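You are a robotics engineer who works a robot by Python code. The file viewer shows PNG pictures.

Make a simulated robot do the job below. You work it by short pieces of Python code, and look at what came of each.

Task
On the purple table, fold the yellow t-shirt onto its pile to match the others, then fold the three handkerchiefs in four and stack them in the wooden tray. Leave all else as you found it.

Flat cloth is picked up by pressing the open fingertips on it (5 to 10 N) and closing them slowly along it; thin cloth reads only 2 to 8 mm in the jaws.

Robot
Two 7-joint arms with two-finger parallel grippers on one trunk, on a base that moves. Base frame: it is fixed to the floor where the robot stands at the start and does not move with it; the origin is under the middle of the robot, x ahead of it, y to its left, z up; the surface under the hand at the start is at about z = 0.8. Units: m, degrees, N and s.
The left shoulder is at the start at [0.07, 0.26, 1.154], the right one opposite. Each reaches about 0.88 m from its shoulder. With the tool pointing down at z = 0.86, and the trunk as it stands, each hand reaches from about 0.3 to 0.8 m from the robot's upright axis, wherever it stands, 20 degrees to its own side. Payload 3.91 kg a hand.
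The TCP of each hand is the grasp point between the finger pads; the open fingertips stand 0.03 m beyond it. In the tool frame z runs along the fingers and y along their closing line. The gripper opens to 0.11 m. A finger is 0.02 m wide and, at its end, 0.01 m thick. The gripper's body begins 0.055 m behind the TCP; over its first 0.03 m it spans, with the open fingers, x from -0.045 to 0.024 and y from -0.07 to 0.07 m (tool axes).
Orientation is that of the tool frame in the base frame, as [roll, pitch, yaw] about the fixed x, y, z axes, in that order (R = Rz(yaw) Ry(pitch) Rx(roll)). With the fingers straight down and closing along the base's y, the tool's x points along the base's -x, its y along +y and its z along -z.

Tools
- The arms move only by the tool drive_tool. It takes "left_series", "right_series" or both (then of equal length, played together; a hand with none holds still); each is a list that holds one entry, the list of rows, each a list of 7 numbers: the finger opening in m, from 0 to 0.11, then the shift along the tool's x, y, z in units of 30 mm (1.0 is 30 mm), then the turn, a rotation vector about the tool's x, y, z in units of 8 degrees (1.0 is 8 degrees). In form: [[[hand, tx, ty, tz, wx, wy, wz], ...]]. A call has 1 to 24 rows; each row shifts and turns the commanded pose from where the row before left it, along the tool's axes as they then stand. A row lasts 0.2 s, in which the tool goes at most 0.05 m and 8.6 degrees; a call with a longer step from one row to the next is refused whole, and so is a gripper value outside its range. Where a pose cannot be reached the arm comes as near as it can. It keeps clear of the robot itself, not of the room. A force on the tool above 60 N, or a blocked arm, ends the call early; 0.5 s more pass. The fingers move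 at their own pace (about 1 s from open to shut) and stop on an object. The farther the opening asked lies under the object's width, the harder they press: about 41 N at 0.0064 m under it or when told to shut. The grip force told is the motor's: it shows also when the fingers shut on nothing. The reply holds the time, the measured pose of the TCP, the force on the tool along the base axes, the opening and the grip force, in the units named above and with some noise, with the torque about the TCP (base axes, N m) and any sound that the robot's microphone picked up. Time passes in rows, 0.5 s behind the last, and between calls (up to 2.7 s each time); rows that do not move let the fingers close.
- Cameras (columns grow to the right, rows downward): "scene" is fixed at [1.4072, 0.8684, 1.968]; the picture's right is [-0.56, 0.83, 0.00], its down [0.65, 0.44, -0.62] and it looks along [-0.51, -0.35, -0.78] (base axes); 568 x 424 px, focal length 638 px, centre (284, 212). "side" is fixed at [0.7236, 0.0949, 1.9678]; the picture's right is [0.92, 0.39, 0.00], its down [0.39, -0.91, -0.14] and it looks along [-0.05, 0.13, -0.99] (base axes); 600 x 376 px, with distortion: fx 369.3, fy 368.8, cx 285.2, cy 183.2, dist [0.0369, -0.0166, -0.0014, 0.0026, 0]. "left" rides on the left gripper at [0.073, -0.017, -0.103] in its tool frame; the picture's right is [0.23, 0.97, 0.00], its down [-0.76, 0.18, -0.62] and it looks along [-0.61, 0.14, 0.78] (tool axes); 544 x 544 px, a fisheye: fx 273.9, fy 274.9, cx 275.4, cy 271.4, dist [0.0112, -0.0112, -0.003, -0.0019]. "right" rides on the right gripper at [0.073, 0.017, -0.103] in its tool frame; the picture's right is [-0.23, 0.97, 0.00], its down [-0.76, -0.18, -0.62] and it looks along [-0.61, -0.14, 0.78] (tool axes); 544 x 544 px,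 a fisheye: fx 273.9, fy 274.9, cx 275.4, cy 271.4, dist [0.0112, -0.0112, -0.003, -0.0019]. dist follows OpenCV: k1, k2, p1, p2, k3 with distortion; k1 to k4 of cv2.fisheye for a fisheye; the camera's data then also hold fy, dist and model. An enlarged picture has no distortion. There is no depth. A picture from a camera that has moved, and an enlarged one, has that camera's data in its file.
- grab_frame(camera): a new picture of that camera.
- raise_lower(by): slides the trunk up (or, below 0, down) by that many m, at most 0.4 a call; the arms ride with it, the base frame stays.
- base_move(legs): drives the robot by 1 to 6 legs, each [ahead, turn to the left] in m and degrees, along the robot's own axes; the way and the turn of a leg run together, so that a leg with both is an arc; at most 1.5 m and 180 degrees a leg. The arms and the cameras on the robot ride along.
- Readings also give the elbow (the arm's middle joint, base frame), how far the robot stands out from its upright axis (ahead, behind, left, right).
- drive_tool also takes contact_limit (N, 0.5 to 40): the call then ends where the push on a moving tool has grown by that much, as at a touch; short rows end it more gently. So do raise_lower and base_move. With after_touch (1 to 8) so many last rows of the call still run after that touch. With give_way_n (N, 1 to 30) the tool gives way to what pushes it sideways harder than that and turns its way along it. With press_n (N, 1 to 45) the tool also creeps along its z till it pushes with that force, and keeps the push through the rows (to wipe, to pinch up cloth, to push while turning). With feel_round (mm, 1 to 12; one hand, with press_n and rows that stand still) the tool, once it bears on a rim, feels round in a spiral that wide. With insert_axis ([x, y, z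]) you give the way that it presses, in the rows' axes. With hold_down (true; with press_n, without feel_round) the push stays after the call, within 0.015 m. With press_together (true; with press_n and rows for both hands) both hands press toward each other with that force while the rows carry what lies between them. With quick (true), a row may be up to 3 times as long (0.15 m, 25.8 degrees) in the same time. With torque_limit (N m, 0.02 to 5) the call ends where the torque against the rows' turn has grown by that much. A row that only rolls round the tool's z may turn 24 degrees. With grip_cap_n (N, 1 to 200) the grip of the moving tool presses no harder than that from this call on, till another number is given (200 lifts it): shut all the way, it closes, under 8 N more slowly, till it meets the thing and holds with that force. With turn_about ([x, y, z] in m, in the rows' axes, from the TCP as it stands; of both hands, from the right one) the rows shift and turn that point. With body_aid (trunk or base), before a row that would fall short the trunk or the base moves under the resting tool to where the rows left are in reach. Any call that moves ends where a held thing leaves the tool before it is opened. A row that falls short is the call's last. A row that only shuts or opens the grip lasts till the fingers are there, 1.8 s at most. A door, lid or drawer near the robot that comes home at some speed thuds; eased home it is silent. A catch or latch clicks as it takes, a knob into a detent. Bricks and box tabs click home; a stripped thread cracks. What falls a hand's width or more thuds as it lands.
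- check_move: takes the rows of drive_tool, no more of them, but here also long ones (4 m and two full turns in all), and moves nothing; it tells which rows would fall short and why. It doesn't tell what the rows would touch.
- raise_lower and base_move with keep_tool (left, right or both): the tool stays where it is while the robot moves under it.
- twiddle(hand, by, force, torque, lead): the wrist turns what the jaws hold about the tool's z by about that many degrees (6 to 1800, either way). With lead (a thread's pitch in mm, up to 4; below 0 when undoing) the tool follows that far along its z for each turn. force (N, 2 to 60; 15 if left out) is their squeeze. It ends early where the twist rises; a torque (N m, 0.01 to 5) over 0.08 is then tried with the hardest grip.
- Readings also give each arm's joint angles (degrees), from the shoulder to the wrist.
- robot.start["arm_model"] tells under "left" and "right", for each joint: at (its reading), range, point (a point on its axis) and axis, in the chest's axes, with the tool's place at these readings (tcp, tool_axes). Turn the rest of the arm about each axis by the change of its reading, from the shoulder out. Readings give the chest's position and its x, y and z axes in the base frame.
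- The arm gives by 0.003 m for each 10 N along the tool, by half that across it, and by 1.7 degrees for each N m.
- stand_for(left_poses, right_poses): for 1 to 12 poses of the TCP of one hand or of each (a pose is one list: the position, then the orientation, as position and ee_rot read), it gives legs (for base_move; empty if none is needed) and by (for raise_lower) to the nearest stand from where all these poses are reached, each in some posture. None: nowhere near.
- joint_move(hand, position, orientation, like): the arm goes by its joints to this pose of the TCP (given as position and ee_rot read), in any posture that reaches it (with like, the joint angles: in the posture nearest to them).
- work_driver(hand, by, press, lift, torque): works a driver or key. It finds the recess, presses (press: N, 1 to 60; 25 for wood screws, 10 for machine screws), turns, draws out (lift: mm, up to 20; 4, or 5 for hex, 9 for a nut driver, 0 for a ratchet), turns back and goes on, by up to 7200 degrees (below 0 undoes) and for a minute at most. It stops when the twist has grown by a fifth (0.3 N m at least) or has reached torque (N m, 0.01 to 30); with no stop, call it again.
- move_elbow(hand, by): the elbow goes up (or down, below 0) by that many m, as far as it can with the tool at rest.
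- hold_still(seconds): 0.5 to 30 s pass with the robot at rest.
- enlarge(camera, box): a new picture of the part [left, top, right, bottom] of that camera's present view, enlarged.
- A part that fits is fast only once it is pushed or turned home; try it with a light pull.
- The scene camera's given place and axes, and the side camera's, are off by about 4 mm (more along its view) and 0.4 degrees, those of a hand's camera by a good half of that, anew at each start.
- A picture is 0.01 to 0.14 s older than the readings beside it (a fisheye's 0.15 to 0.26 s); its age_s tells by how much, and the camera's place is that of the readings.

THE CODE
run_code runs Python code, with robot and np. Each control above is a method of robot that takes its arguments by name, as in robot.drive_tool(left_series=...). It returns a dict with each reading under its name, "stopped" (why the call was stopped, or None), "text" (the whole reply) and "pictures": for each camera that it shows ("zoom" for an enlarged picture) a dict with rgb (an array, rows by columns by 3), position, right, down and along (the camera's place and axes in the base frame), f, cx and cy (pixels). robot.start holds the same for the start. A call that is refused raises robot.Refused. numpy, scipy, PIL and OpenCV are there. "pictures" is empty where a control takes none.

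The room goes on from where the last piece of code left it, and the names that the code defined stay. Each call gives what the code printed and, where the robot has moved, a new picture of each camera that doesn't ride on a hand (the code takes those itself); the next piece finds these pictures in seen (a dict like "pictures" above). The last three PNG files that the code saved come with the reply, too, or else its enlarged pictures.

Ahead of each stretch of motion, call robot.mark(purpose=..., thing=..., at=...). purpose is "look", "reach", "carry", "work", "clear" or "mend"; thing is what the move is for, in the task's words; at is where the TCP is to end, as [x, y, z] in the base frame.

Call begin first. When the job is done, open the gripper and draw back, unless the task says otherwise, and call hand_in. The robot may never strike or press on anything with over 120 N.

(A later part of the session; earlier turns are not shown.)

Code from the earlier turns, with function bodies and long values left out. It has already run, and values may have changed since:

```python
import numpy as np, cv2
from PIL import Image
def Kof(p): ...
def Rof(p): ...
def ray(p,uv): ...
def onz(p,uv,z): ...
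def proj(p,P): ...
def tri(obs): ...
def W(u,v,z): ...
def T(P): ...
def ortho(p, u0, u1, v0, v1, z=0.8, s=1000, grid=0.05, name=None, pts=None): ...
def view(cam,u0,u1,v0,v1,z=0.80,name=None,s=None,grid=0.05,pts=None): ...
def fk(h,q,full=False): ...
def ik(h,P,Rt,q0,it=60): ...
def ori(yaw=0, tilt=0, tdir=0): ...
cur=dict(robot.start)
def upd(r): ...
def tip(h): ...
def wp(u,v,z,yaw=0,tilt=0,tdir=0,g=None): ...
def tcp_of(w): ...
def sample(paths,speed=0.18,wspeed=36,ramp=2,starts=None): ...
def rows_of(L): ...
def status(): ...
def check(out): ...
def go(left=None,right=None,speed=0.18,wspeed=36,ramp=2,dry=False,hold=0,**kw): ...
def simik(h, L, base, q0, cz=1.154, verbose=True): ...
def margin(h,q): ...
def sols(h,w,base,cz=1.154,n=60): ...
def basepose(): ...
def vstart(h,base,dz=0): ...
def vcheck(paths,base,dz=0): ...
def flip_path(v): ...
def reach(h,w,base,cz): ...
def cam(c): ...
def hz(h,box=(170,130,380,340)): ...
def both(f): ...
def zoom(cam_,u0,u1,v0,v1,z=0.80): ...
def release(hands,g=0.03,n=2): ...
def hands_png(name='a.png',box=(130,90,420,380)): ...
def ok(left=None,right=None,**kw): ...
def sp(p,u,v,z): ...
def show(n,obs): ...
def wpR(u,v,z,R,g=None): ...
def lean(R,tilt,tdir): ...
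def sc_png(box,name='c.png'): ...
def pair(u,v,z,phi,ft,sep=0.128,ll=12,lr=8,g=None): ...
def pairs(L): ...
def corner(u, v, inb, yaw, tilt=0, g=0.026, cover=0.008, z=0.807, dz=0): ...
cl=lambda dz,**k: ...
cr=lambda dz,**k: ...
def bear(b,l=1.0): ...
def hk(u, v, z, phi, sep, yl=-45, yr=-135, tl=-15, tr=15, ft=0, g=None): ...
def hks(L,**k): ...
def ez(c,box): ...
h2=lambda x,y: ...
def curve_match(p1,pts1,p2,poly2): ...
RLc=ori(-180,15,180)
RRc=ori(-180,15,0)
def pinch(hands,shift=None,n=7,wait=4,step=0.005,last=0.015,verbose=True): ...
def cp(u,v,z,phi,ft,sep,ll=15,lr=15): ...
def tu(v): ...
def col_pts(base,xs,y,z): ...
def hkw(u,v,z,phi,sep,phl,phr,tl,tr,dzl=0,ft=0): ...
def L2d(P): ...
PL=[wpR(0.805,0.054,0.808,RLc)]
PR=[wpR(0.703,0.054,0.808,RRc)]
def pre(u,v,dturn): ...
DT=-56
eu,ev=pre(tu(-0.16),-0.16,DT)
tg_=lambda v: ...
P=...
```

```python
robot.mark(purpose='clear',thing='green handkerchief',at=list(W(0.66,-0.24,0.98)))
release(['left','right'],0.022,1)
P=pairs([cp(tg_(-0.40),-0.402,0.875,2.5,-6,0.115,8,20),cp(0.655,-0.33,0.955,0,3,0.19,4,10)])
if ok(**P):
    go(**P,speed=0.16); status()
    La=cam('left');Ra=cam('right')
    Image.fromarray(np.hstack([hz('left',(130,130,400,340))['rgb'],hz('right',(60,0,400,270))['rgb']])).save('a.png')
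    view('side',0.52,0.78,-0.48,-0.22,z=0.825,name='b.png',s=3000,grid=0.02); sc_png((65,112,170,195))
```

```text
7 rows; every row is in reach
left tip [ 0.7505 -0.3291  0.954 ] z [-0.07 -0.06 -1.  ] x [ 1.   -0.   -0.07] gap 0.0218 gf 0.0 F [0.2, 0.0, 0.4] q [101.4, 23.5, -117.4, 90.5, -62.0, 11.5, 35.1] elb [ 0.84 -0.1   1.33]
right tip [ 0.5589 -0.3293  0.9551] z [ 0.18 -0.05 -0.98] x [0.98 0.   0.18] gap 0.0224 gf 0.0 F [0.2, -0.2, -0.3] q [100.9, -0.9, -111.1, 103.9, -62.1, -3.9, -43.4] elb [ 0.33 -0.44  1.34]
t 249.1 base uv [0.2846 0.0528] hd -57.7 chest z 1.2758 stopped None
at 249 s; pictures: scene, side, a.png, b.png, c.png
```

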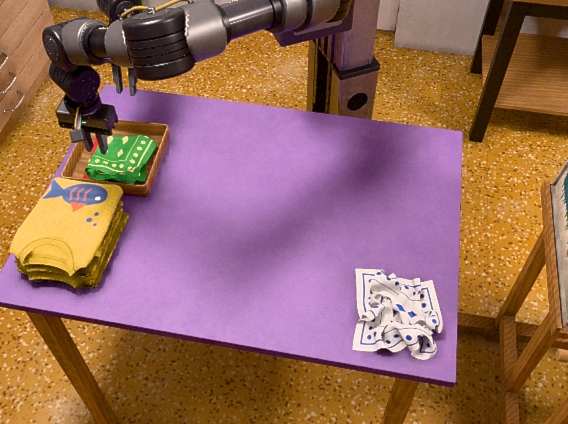

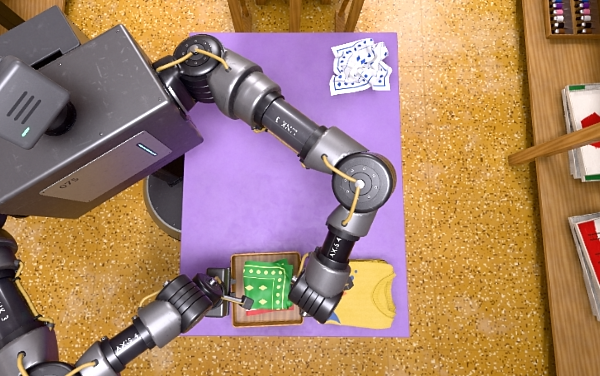

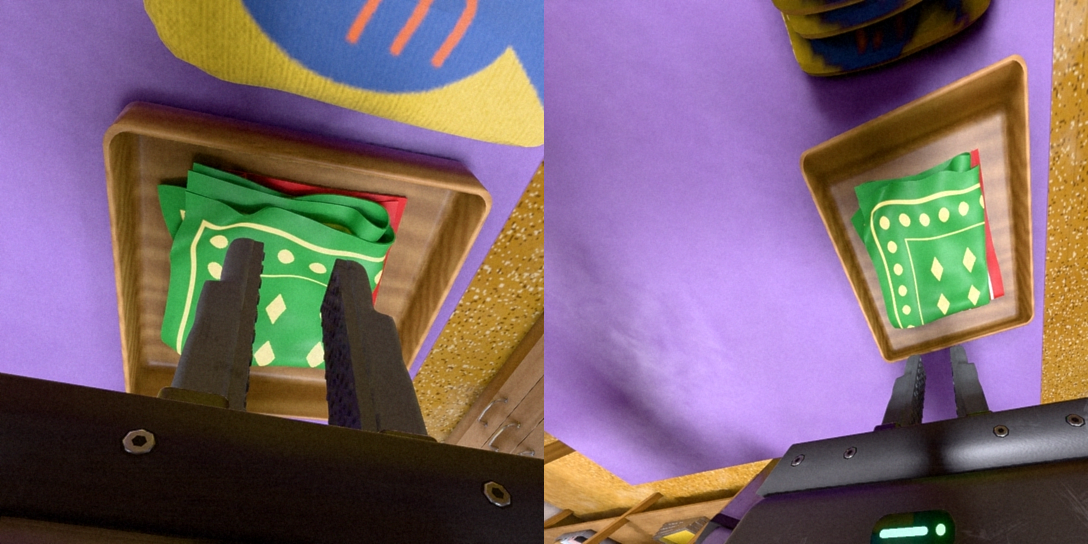

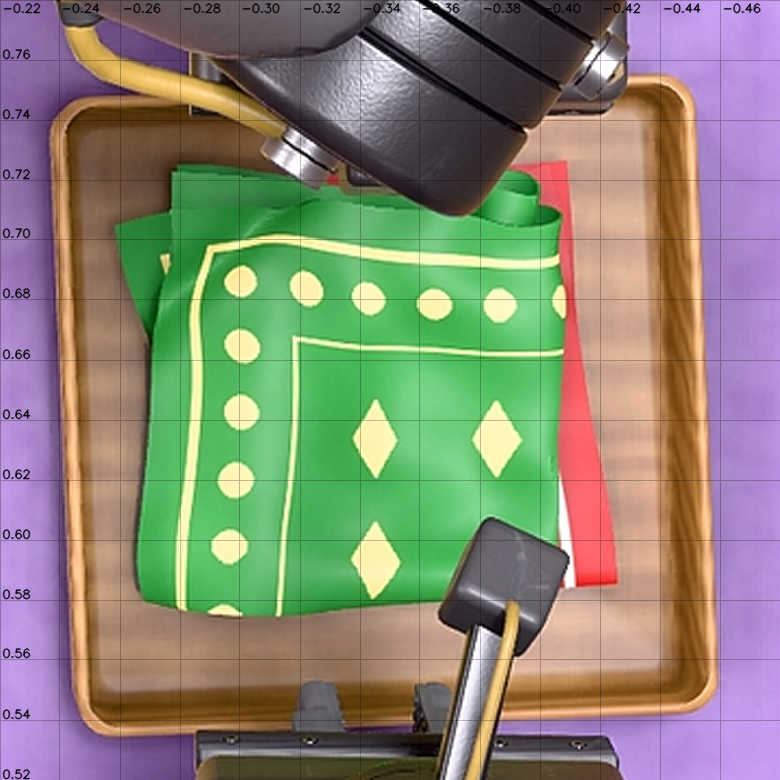

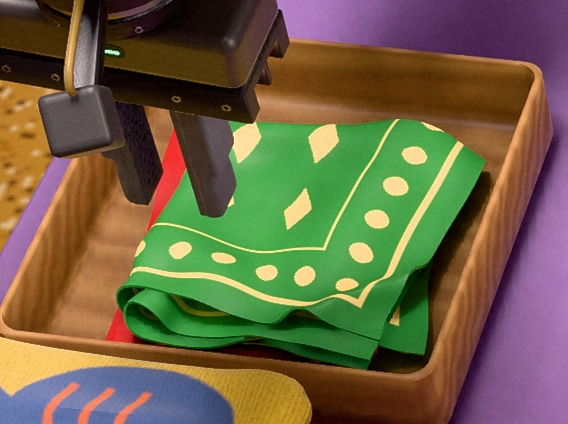

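```python
robot.mark(purpose='reach',thing='white handkerchief',at=list(W(0.875,0.355,0.835)))
r=upd(robot.base_move(legs=[[0,80],[0.055,0]])); status()
def edge_pinch(u,v,b_along,b_side,yaw,tilt,g=0.031,cover=0.005,inset=0.013,z=0.805,dz=0):
    R=ori(yaw,tilt,180+yaw); return (np.array([u,v,z])+bear(b_along,cover+g/2)+bear(b_side,inset)-R[:,2]*dz,R,g)
PL=[edge_pinch(0.854,0.433,13,-77,-77,0,dz=0.075)]; PR=[edge_pinch(0.852,0.268,10,100,-80,14,inset=0.016,dz=0.075)]
if ok(PL,PR):
    go(left=PL,right=PR); status()
    La=cam('left');Ra=cam('right')
    Image.fromarray(np.hstack([ortho(La,0.82,0.95,0.36,0.49,0.802,4500,0.01,pts=[(0.854,0.433)]),ortho(Ra,0.82,0.95,0.23,0.36,0.802,4500,0.01,pts=[(0.852,0.268)])])).save('a.png')
    Image.fromarray(np.hstack([La['rgb'],Ra['rgb']])).save('b.png')
```

```text
left tip [0.7944 0.4641 0.9525] z [ 0.04 -0.08 -1.  ] x [ 0.17  0.98 -0.07] gap 0.0218 gf 0.1 F [0.3, 1.2, 0.6] q [101.3, 23.5, -117.3, 90.4, -62.1, 11.6, 34.9] elb [0.58 0.59 1.33]
right tip [0.7617 0.2752 0.9536] z [ 0.08  0.16 -0.98] x [0.17 0.97 0.17] gap 0.0224 gf 0.1 F [0.1, -0.4, -1.0] q [100.8, -0.8, -111.1, 103.8, -62.1, -3.8, -43.6] elb [0.83 0.03 1.34]
t 254.2 base uv [0.3385 0.0744] hd 22.299999999999997 chest z 1.2757 stopped None
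6 rows; every row is in reach
left tip [0.8747 0.4232 0.8816] z [ 0. -0. -1.] x [-0.22  0.98 -0.  ] gap 0.0319 gf 0.2 F [-0.1, 0.4, 0.2] q [90.1, 3.0, -119.3, 55.9, -65.0, 16.1, 46.7] elb [0.66 0.48 1.26]
right tip [0.8706 0.268  0.8794] z [-0.04  0.24 -0.97] x [-0.17  0.96  0.24] gap 0.0302 gf 0.1 F [0.1, 0.0, -0.2] q [92.4, 6.3, -120.1, 80.8, -46.8, 7.1, -90.5] elb [ 0.86 -0.01  1.28]
t 256.1 base uv [0.338  0.0741] hd 22.299999999999997 chest z 1.2758 stopped None
at 256 s; pictures: scene, side, a.png, b.png
```

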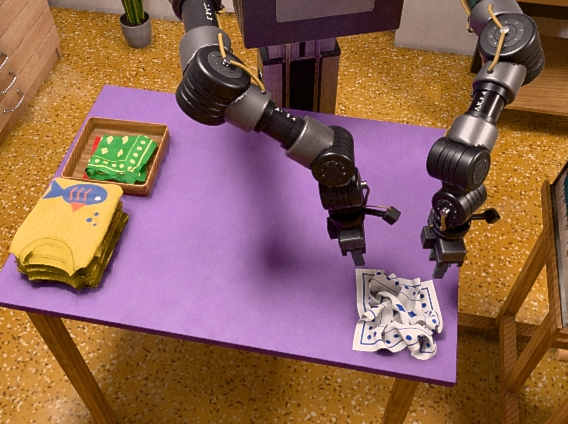

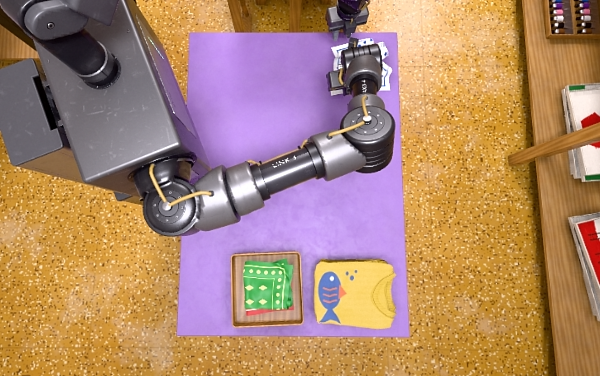

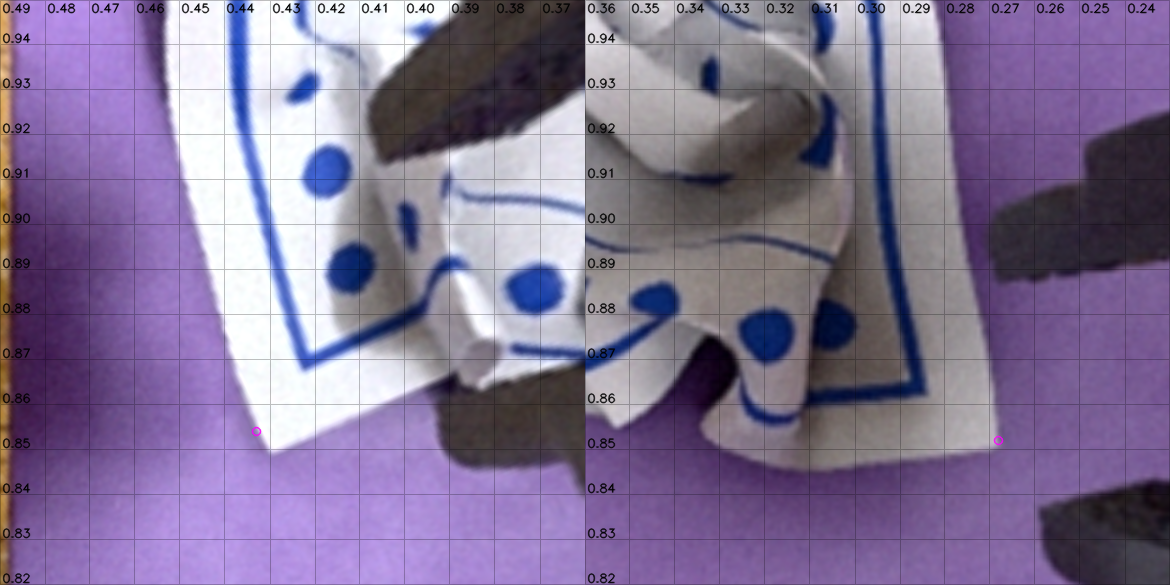

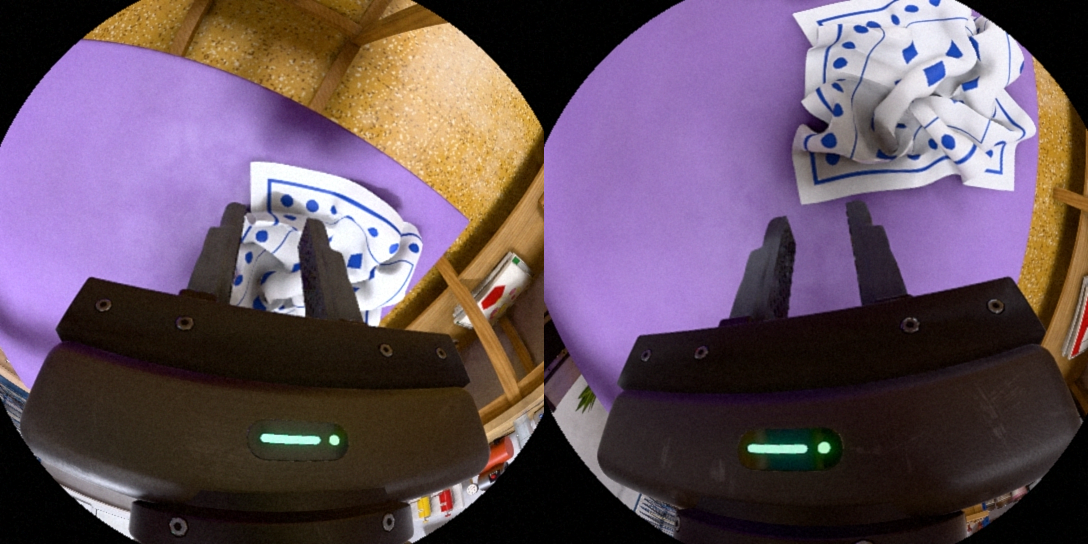

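```python
PL=[edge_pinch(0.849,0.4298,20,-68,-70,0,g=0.032,cover=0.006,inset=0.011,z=0.8045)]; PR=[edge_pinch(0.8505,0.268,10,98,-80,13,g=0.032,cover=0.006,inset=0.015,z=0.8065)]
if ok(PL,PR):
    go(left=PL,right=PR,speed=0.1)
    pinch(['left','right'],shift={'left':bear(20,0.004),'right':bear(10,0.004)},n=7,step=0.0045)
    hands_png(box=(180,110,380,310))
```

```text
5 rows; every row is in reach
left tip [0.8782 0.4289 0.8007] z [ 0.    0.01 -1.  ] x [-0.35  0.94  0.01] gap 0.0067 gf 33.6 F [0.1, 2.1, 6.4] q [79.9, -2.4, -122.7, 39.0, -60.7, 16.9, 46.8] elb [0.66 0.44 1.19]
right tip [0.8744 0.2898 0.8045] z [-0.03  0.23 -0.97] x [-0.16  0.96  0.23] gap 0.0014 gf 41.2 F [-0.2, -0.8, 7.7] q [83.5, -0.3, -123.6, 65.7, -43.1, 8.2, -95.4] elb [0.84 0.03 1.22]
t 262.1 base uv [0.338  0.0741] hd 22.299999999999997 chest z 1.276 stopped None
at 262 s; pictures: scene, side, a.png
```

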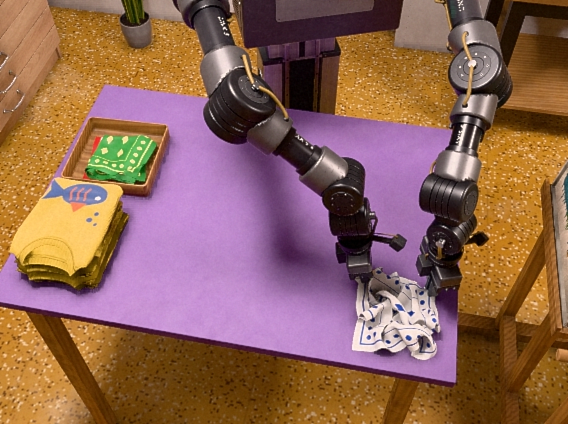

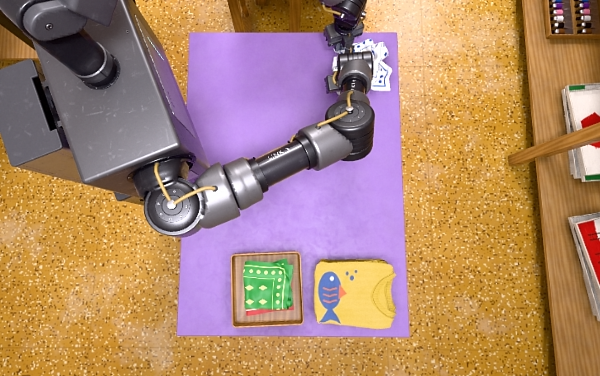

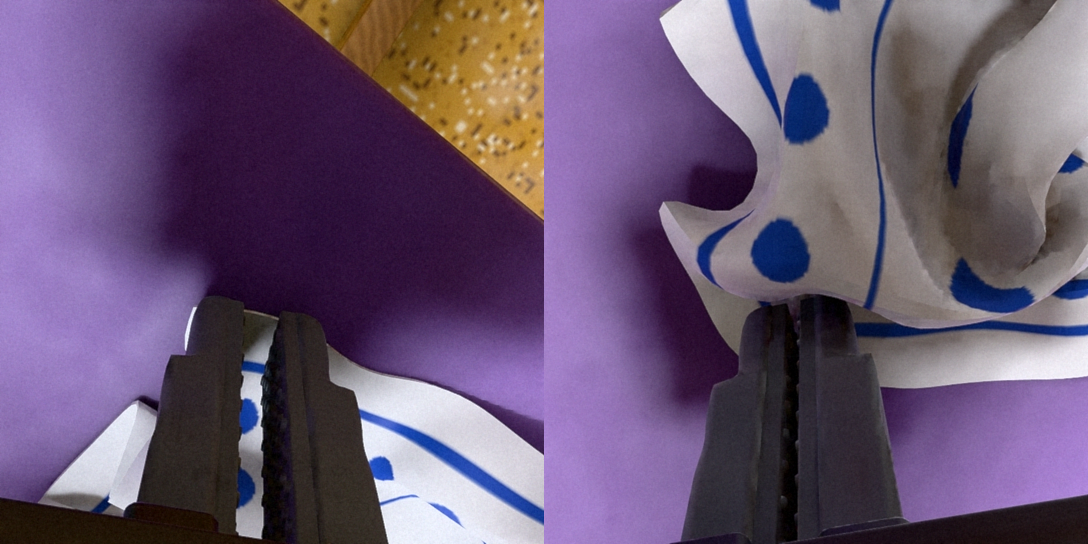

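```python
robot.mark(purpose='carry',thing='white handkerchief',at=list(W(0.68,0.06,1.1)))
pl,Rl=tip('left'); pr,Rr=tip('right')
go(left=[(pl+[0,0,0.03],Rl,None)],right=[(pr+[0,0,0.027],Rr,None)],speed=0.08); status()
hands_png(box=(160,90,400,330)); sc_png((335,240,465,370))
```

```text
left tip [0.8782 0.4298 0.8269] z [ 0.    0.01 -1.  ] x [-0.35  0.94  0.  ] gap 0.002 gf 41.2 F [0.4, 0.7, 0.0] q [83.1, 0.1, -119.8, 45.2, -63.2, 14.8, 48.4] elb [0.66 0.46 1.22]
right tip [0.8747 0.2898 0.8276] z [-0.04  0.23 -0.97] x [-0.16  0.96  0.23] gap 0.0014 gf 41.1 F [-0.1, 0.3, -0.5] q [86.2, 0.8, -122.3, 69.2, -44.9, 8.2, -93.9] elb [0.84 0.02 1.23]
t 263.5 base uv [0.338  0.0741] hd 22.299999999999997 chest z 1.2758 stopped None
at 263 s; pictures: scene, side, a.png, c.png
```

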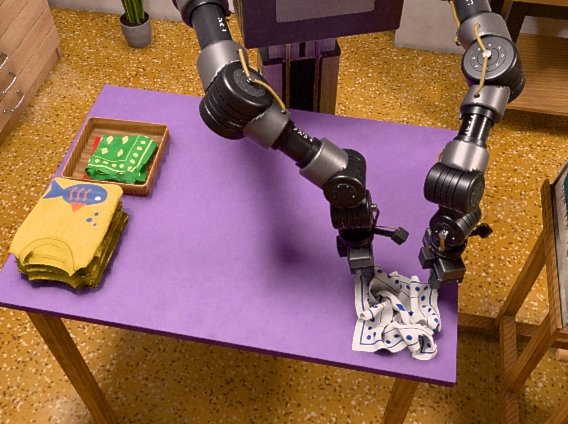

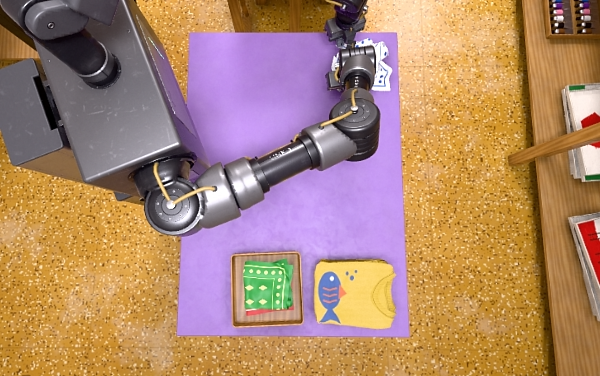

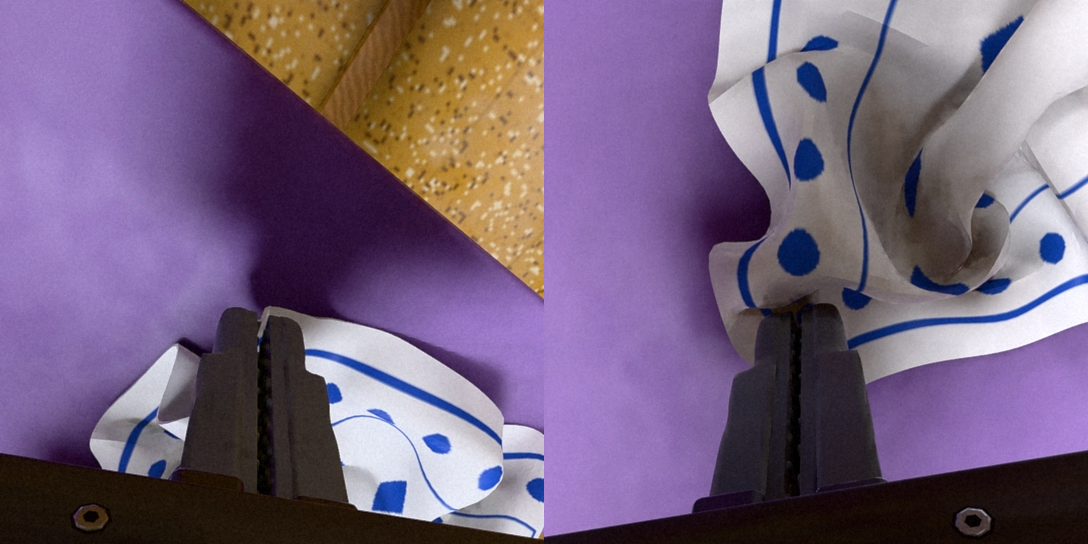

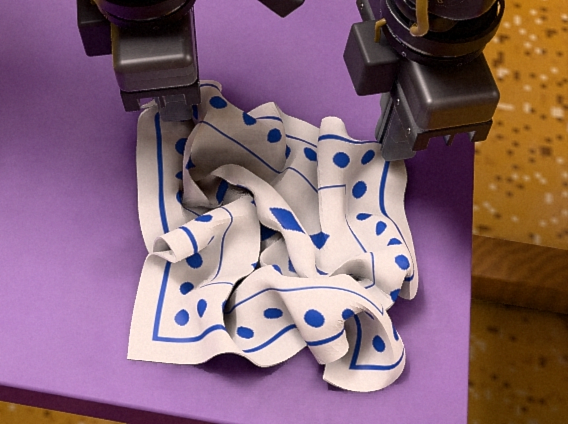

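```python
def hw(u,v,z,phi,sep,phl=None,phr=None,tr=10,ft=0,tl=0):
    phl=phi if phl is None else phl; phr=phi if phr is None else phr
    d=bear(phi+90); c=np.array([u,v,z])
    return (c+d*sep/2,lean(ori(-90+phl,tl,90+phl),ft,phi),None),(c-d*sep/2,lean(ori(-90+phr,tr,90+phr),ft,phi),None)
P=L2d([hw(0.885,0.345,0.92,3,0.17,20,10,12,4),hw(0.875,0.31,1.03,12,0.21,20,15,10,6),hw(0.83,0.265,1.115,22,0.238,22,22,8,5)])
if ok(**P):
    go(**P,speed=0.16); status()
    if min(cur['left_finger_gap'],cur['right_finger_gap'])>0.0007:
        r=upd(robot.base_move(legs=[[-0.05,-22.3]])); status()
    pc=ez('scene',(130,70,370,290)); Image.fromarray(pc['rgb']).resize((1136,848),Image.LANCZOS).save('c.png')
    hands_png(box=(130,60,420,350))
```

```text
12 rows; every row is in reach
left tip [0.7857 0.3762 1.1154] z [ 0.08  0.03 -1.  ] x [-0.37  0.93 -0.  ] gap 0.002 gf 40.6 F [0.0, 0.5, 0.1] q [120.9, 13.6, -111.9, 100.2, -70.4, 22.3, 84.9] elb [0.58 0.52 1.46]
right tip [0.8761 0.1554 1.1154] z [ 0.03  0.16 -0.99] x [-0.38  0.91  0.14] gap 0.0014 gf 40.7 F [-0.2, 0.4, -0.5] q [121.3, 22.0, -113.3, 105.0, -62.9, 21.3, -95.1] elb [ 0.84 -0.13  1.45]
t 266.6 base uv [0.338  0.0741] hd 22.299999999999997 chest z 1.2758 stopped None
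left tip [0.8197 0.1753 1.1148] z [ 0.08 -0.   -1.  ] x [0. 1. 0.] gap 0.002 gf 40.8 F [0.5, 0.0, 0.1] q [120.8, 13.6, -111.9, 100.2, -70.4, 22.1, 85.0] elb [0.68 0.39 1.46]
right tip [ 0.8196 -0.0636  1.1154] z [ 0.08  0.14 -0.99] x [-0.01  0.99  0.14] gap 0.0014 gf 40.8 F [0.0, 0.2, -0.5] q [121.4, 22.0, -113.2, 105.1, -62.9, 21.2, -95.2] elb [ 0.68 -0.31  1.45]
t 268.8 base uv [0.2869 0.0634] hd 0.6000000000000014 chest z 1.2758 stopped None
at 269 s; pictures: scene, side, c.png, a.png
```

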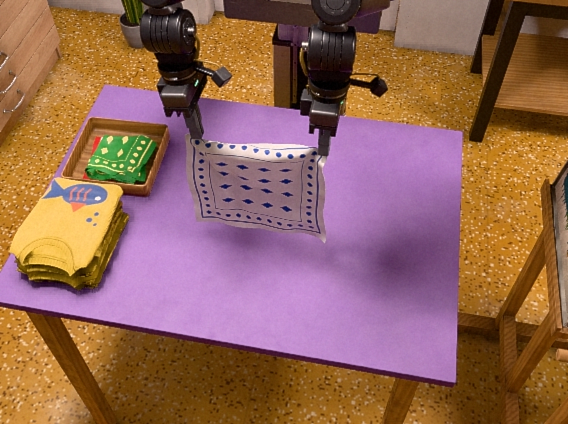

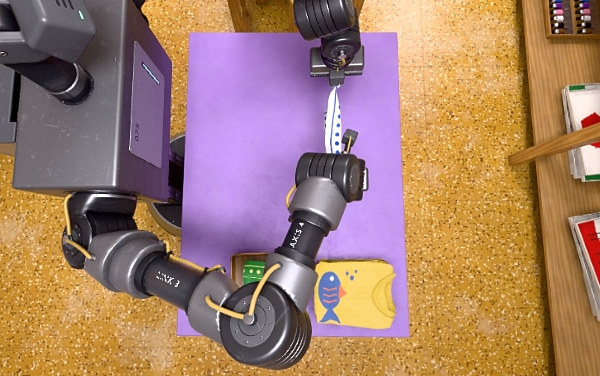

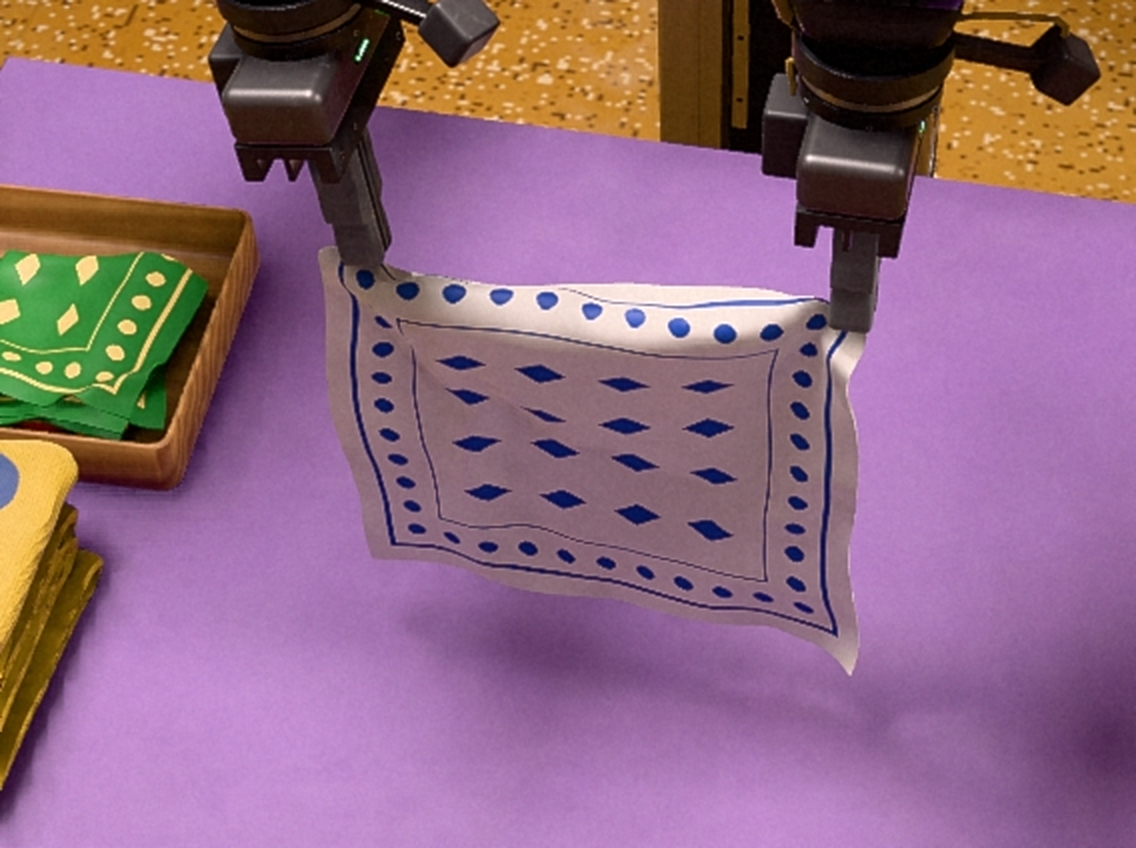

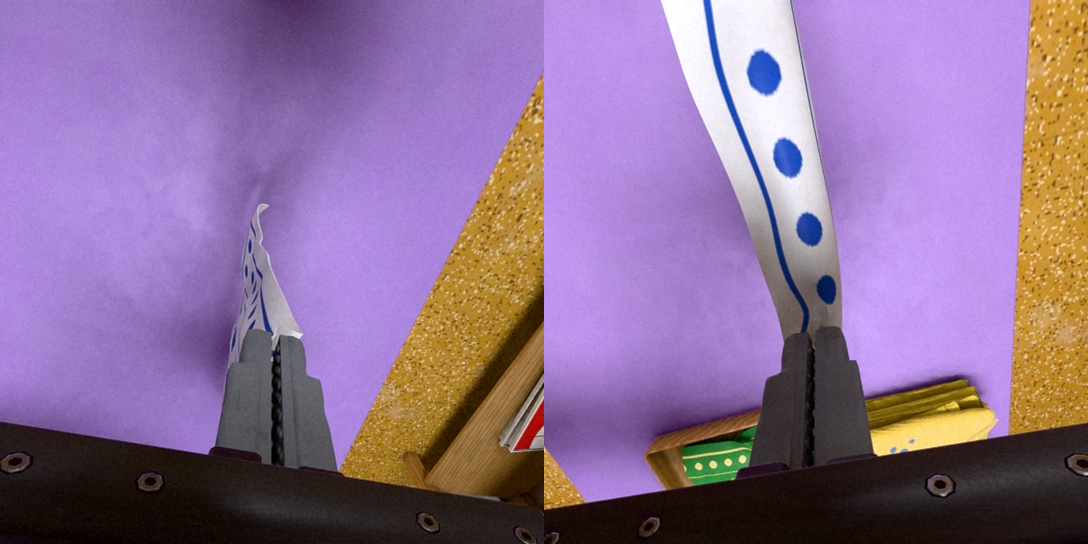

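```python
robot.mark(purpose='work',thing='white handkerchief',at=list(W(0.85,0.06,0.95)))
P1=L2d([hw(0.72,0.06,1.112,0,0.248,tr=6,ft=0),hw(0.63,0.06,1.088,0,0.25,tr=6,ft=-8)])
P2=L2d([hw(0.675,0.06,1.058,0,0.252,tr=6,ft=-6),hw(0.77,0.06,0.98,0,0.252,tr=6,ft=-2),hw(0.855,0.06,0.915,0,0.252,tr=6,ft=0)])
if ok(P1['left']+P2['left'],P1['right']+P2['right']):
    go(**P1); go(**P2,speed=0.13); status()
    view('side',0.62,0.94,-0.14,0.26,z=0.802,name='b.png',s=2500,grid=0.02)
    pc=ez('scene',(170,110,400,290)); Image.fromarray(pc['rgb']).resize((1136,848),Image.LANCZOS).save('c.png')
    Image.fromarray(np.hstack([ortho(cam('left'),0.64,0.88,0.05,0.26,0.802,2500,0.02),ortho(cam('right'),0.64,0.88,-0.14,0.10,0.802,2500,0.02)])).save('a.png')
```

```text
16 rows; every row is in reach
left tip [0.8551 0.1859 0.9144] z [-0. -0. -1.] x [-0.  1. -0.] gap 0.0017 gf 41.0 F [0.8, -0.6, 0.2] q [98.3, 9.5, -121.6, 83.0, -60.9, 11.9, 74.0] elb [0.73 0.36 1.32]
right tip [ 0.855  -0.0662  0.9147] z [-0.   0.1 -1. ] x [-0.   1.   0.1] gap 0.0014 gf 41.2 F [-0.5, 1.2, -0.2] q [98.5, 15.2, -121.6, 86.9, -55.6, 11.6, -106.9] elb [ 0.73 -0.27  1.32]
t 275.1 base uv [0.287  0.0635] hd 0.6000000000000014 chest z 1.2763 stopped None
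at 275 s; pictures: scene, side, b.png, c.png, a.png
```

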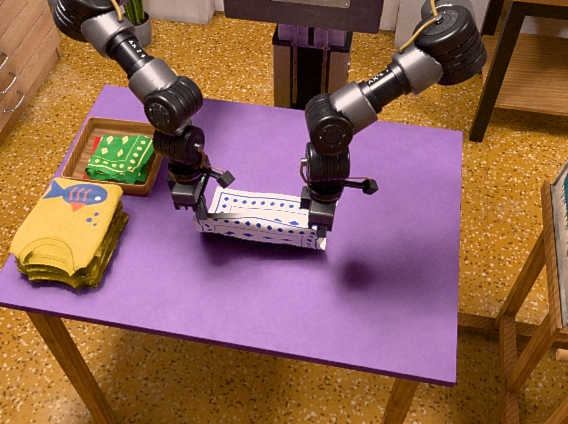

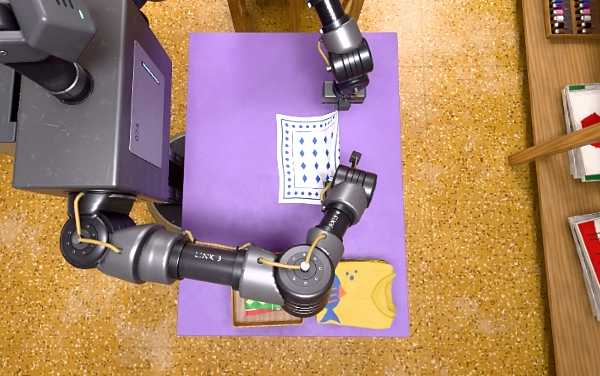

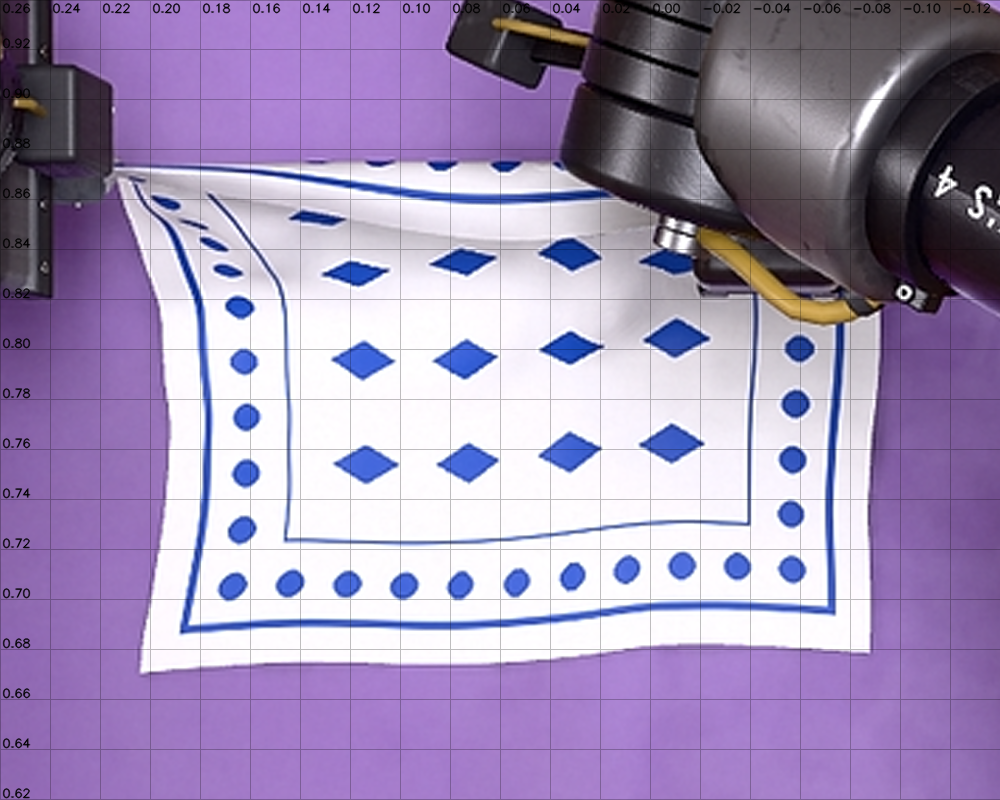

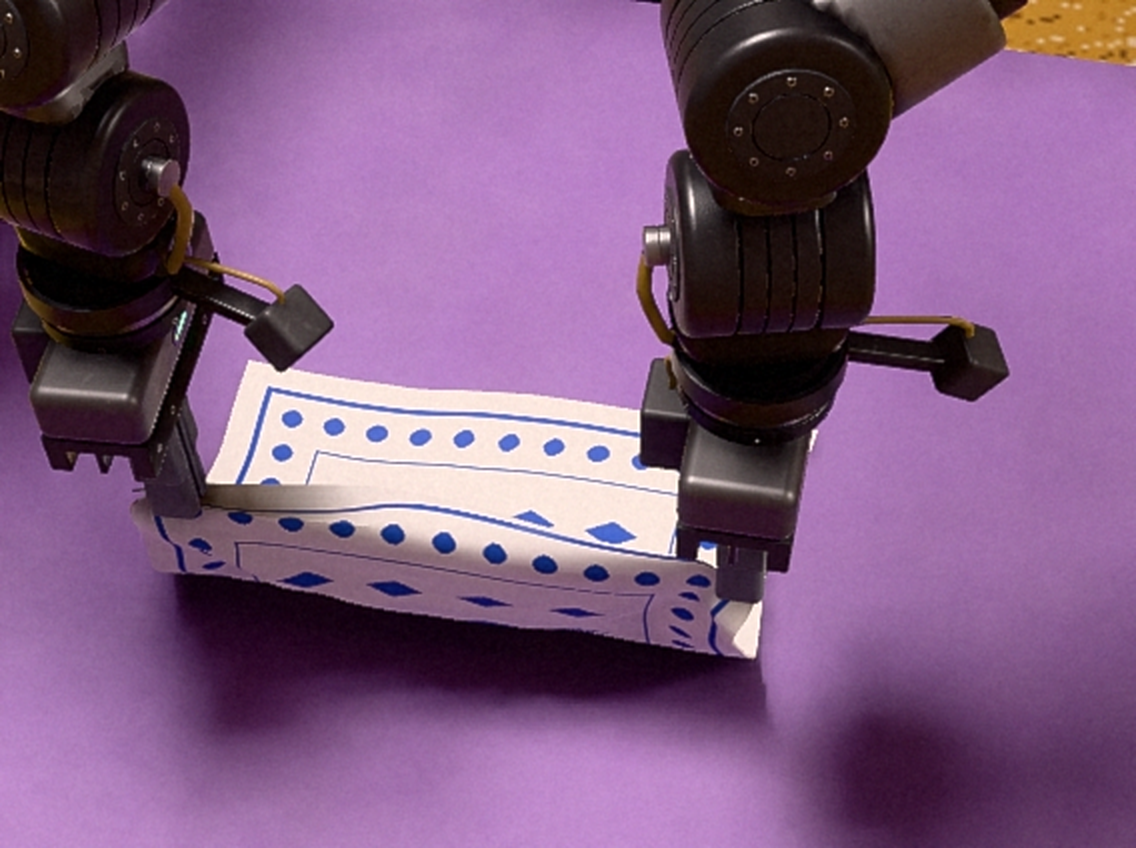

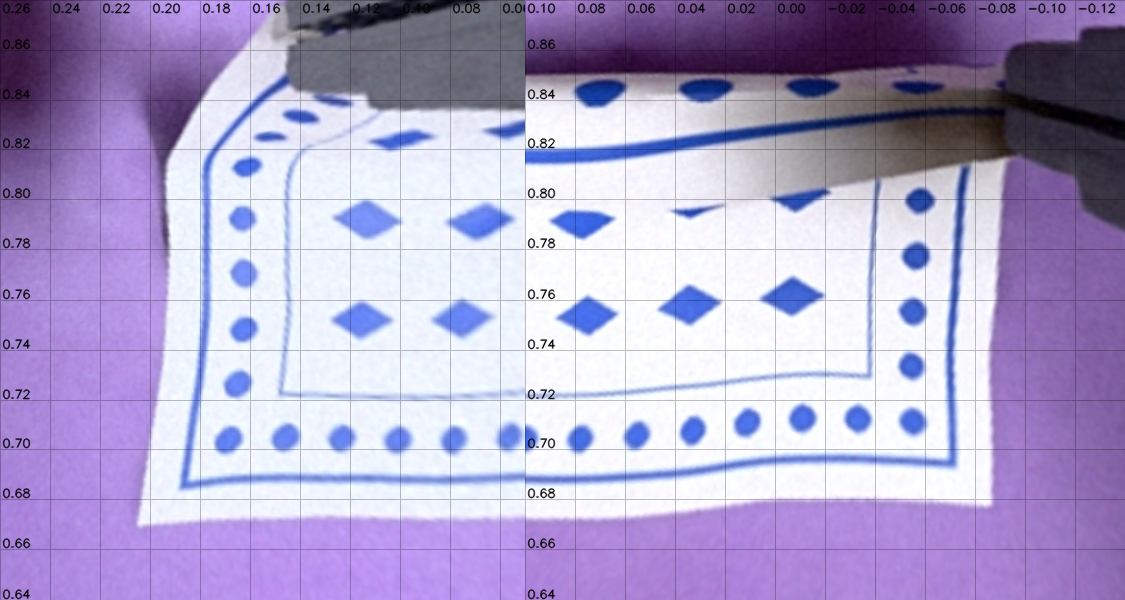

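```python
robot.mark(purpose='work',thing='white handkerchief',at=list(W(0.705,0.06,0.845)))
P=L2d([hw(0.805,0.061,0.895,0,0.251,tr=6,ft=-3),hw(0.745,0.0615,0.848,0,0.251,tr=6,ft=-7),hw(0.703,0.0615,0.816,0.5,0.251,tr=6,ft=-10)])
if ok(**P):
    go(**P,speed=0.11); status()
    view('side',0.62,0.90,-0.14,0.26,z=0.803,name='b.png',s=2500,grid=0.02)
    pc=ez('scene',(180,120,380,270)); Image.fromarray(pc['rgb']).resize((1136,848),Image.LANCZOS).save('c.png')
    hands_png(box=(150,60,420,330))
```

```text
8 rows; every row is in reach
left tip [0.7023 0.1865 0.8156] z [-0.17 -0.01 -0.99] x [-0.01  1.   -0.01] gap 0.0017 gf 41.1 F [0.7, 0.0, 0.1] q [86.4, 13.0, -122.3, 101.5, -58.3, 0.2, 86.6] elb [0.73 0.38 1.24]
right tip [ 0.7045 -0.0639  0.816 ] z [-0.17  0.1  -0.98] x [0.01 0.99 0.1 ] gap 0.0014 gf 40.8 F [-0.3, 0.8, -0.2] q [86.9, 17.8, -123.6, 103.8, -52.1, -0.3, -96.3] elb [ 0.73 -0.29  1.24]
t 277.6 base uv [0.287  0.0635] hd 0.6000000000000014 chest z 1.2749 stopped None
at 278 s; pictures: scene, side, b.png, c.png, a.png
```

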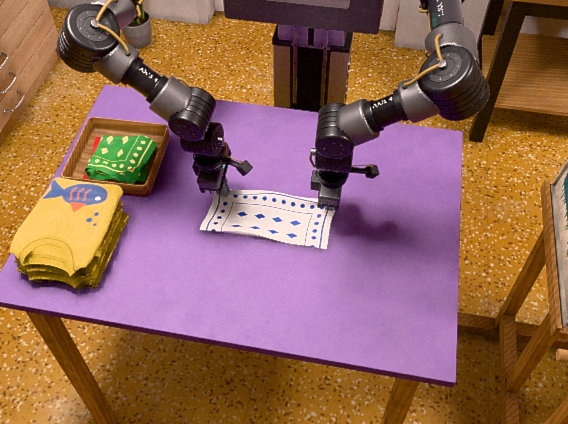

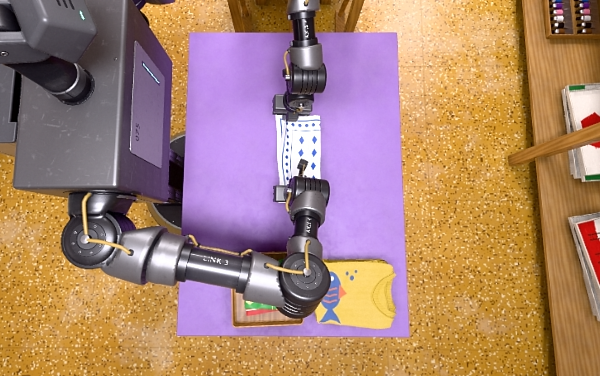

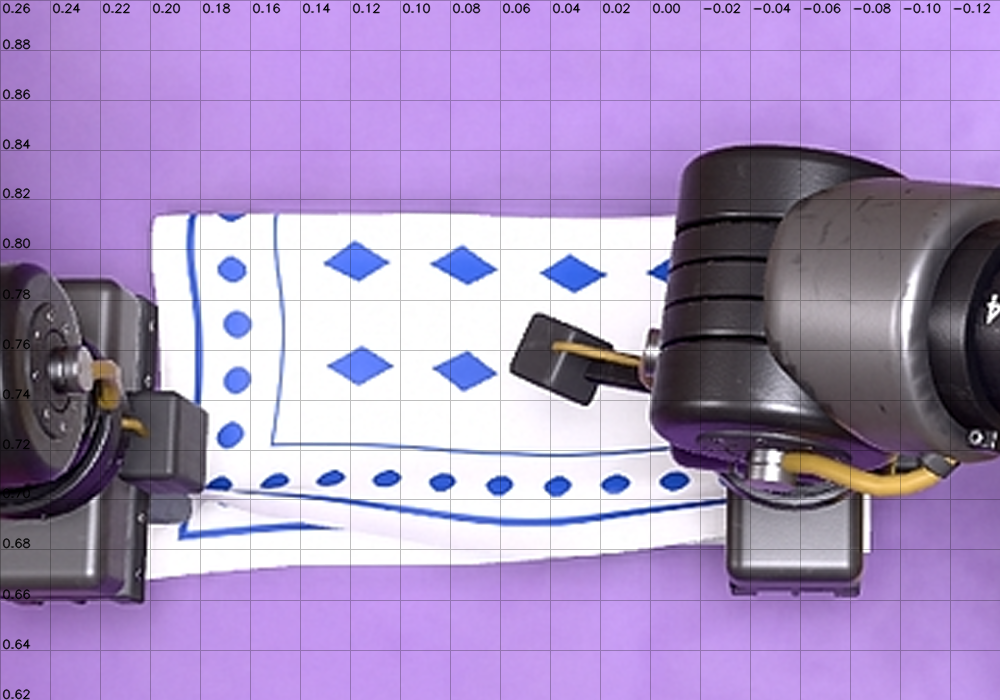

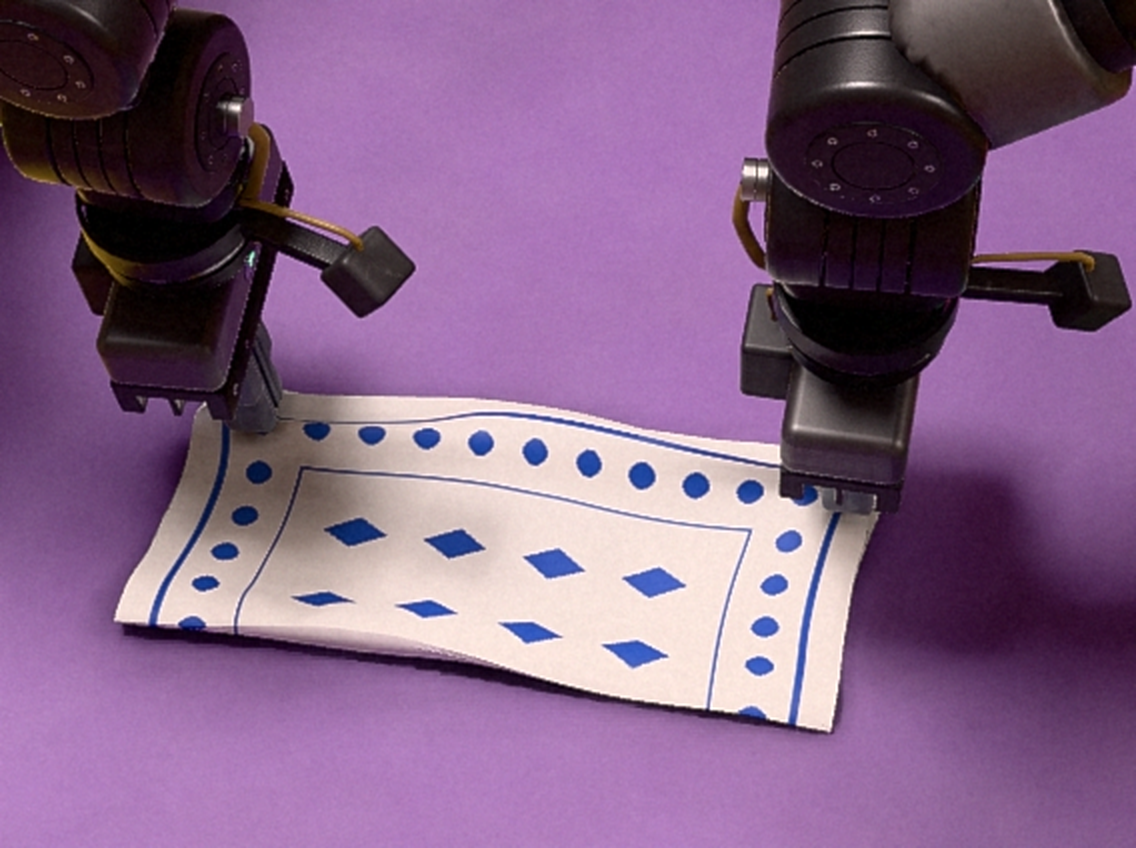

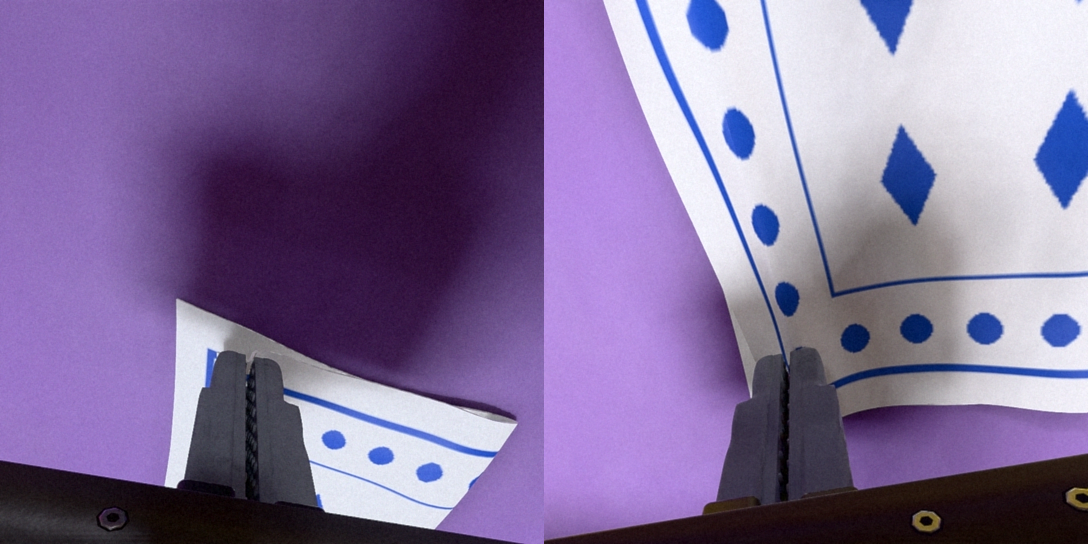

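```python
robot.mark(purpose='clear',thing='white handkerchief',at=list(W(0.70,0.06,0.88)))
release(['left','right'],0.044,1)
robot.mark(purpose='reach',thing='white handkerchief',at=list(W(0.80,0.052,0.835)))
a0,b0=hw(0.703,0.0615,0.85,0.5,0.255,tr=6,ft=-10)
PL=[a0,wp(0.79,0.15,0.885,-135,10,180),wpR(0.809,0.052,0.855,RLc)]
PR=[b0,wp(0.675,-0.04,0.88,-135,10,30),wpR(0.683,0.052,0.855,RRc)]
if ok(PL,PR):
    go(left=PL,right=PR); status()
    La=cam('left');Ra=cam('right')
    ortho(La,0.63,0.87,-0.12,0.24,0.803,2500,0.02,'a.png')
    ortho(Ra,0.63,0.87,-0.12,0.24,0.803,2500,0.02,'b.png')
    sc_png((170,130,370,280))
```

```text
16 rows; every row is in reach
left tip [0.8098 0.0514 0.8542] z [-0.26  0.   -0.97] x [ 0.97  0.01 -0.26] gap 0.0437 gf 0.0 F [0.7, 0.3, -0.5] q [88.5, -15.2, -129.6, 52.5, -61.3, 35.9, -17.8] elb [0.72 0.2  1.25]
right tip [0.6832 0.052  0.8556] z [ 0.26 -0.   -0.97] x [ 0.97 -0.01  0.26] gap 0.044 gf 0.0 F [-0.4, 0.0, -0.3] q [88.5, -8.2, -119.5, 113.5, -71.5, -25.6, 32.5] elb [ 0.73 -0.11  1.25]
t 282.9 base uv [0.287  0.0635] hd 0.6000000000000014 chest z 1.2762 stopped None
at 283 s; pictures: scene, side, a.png, b.png, c.png
```

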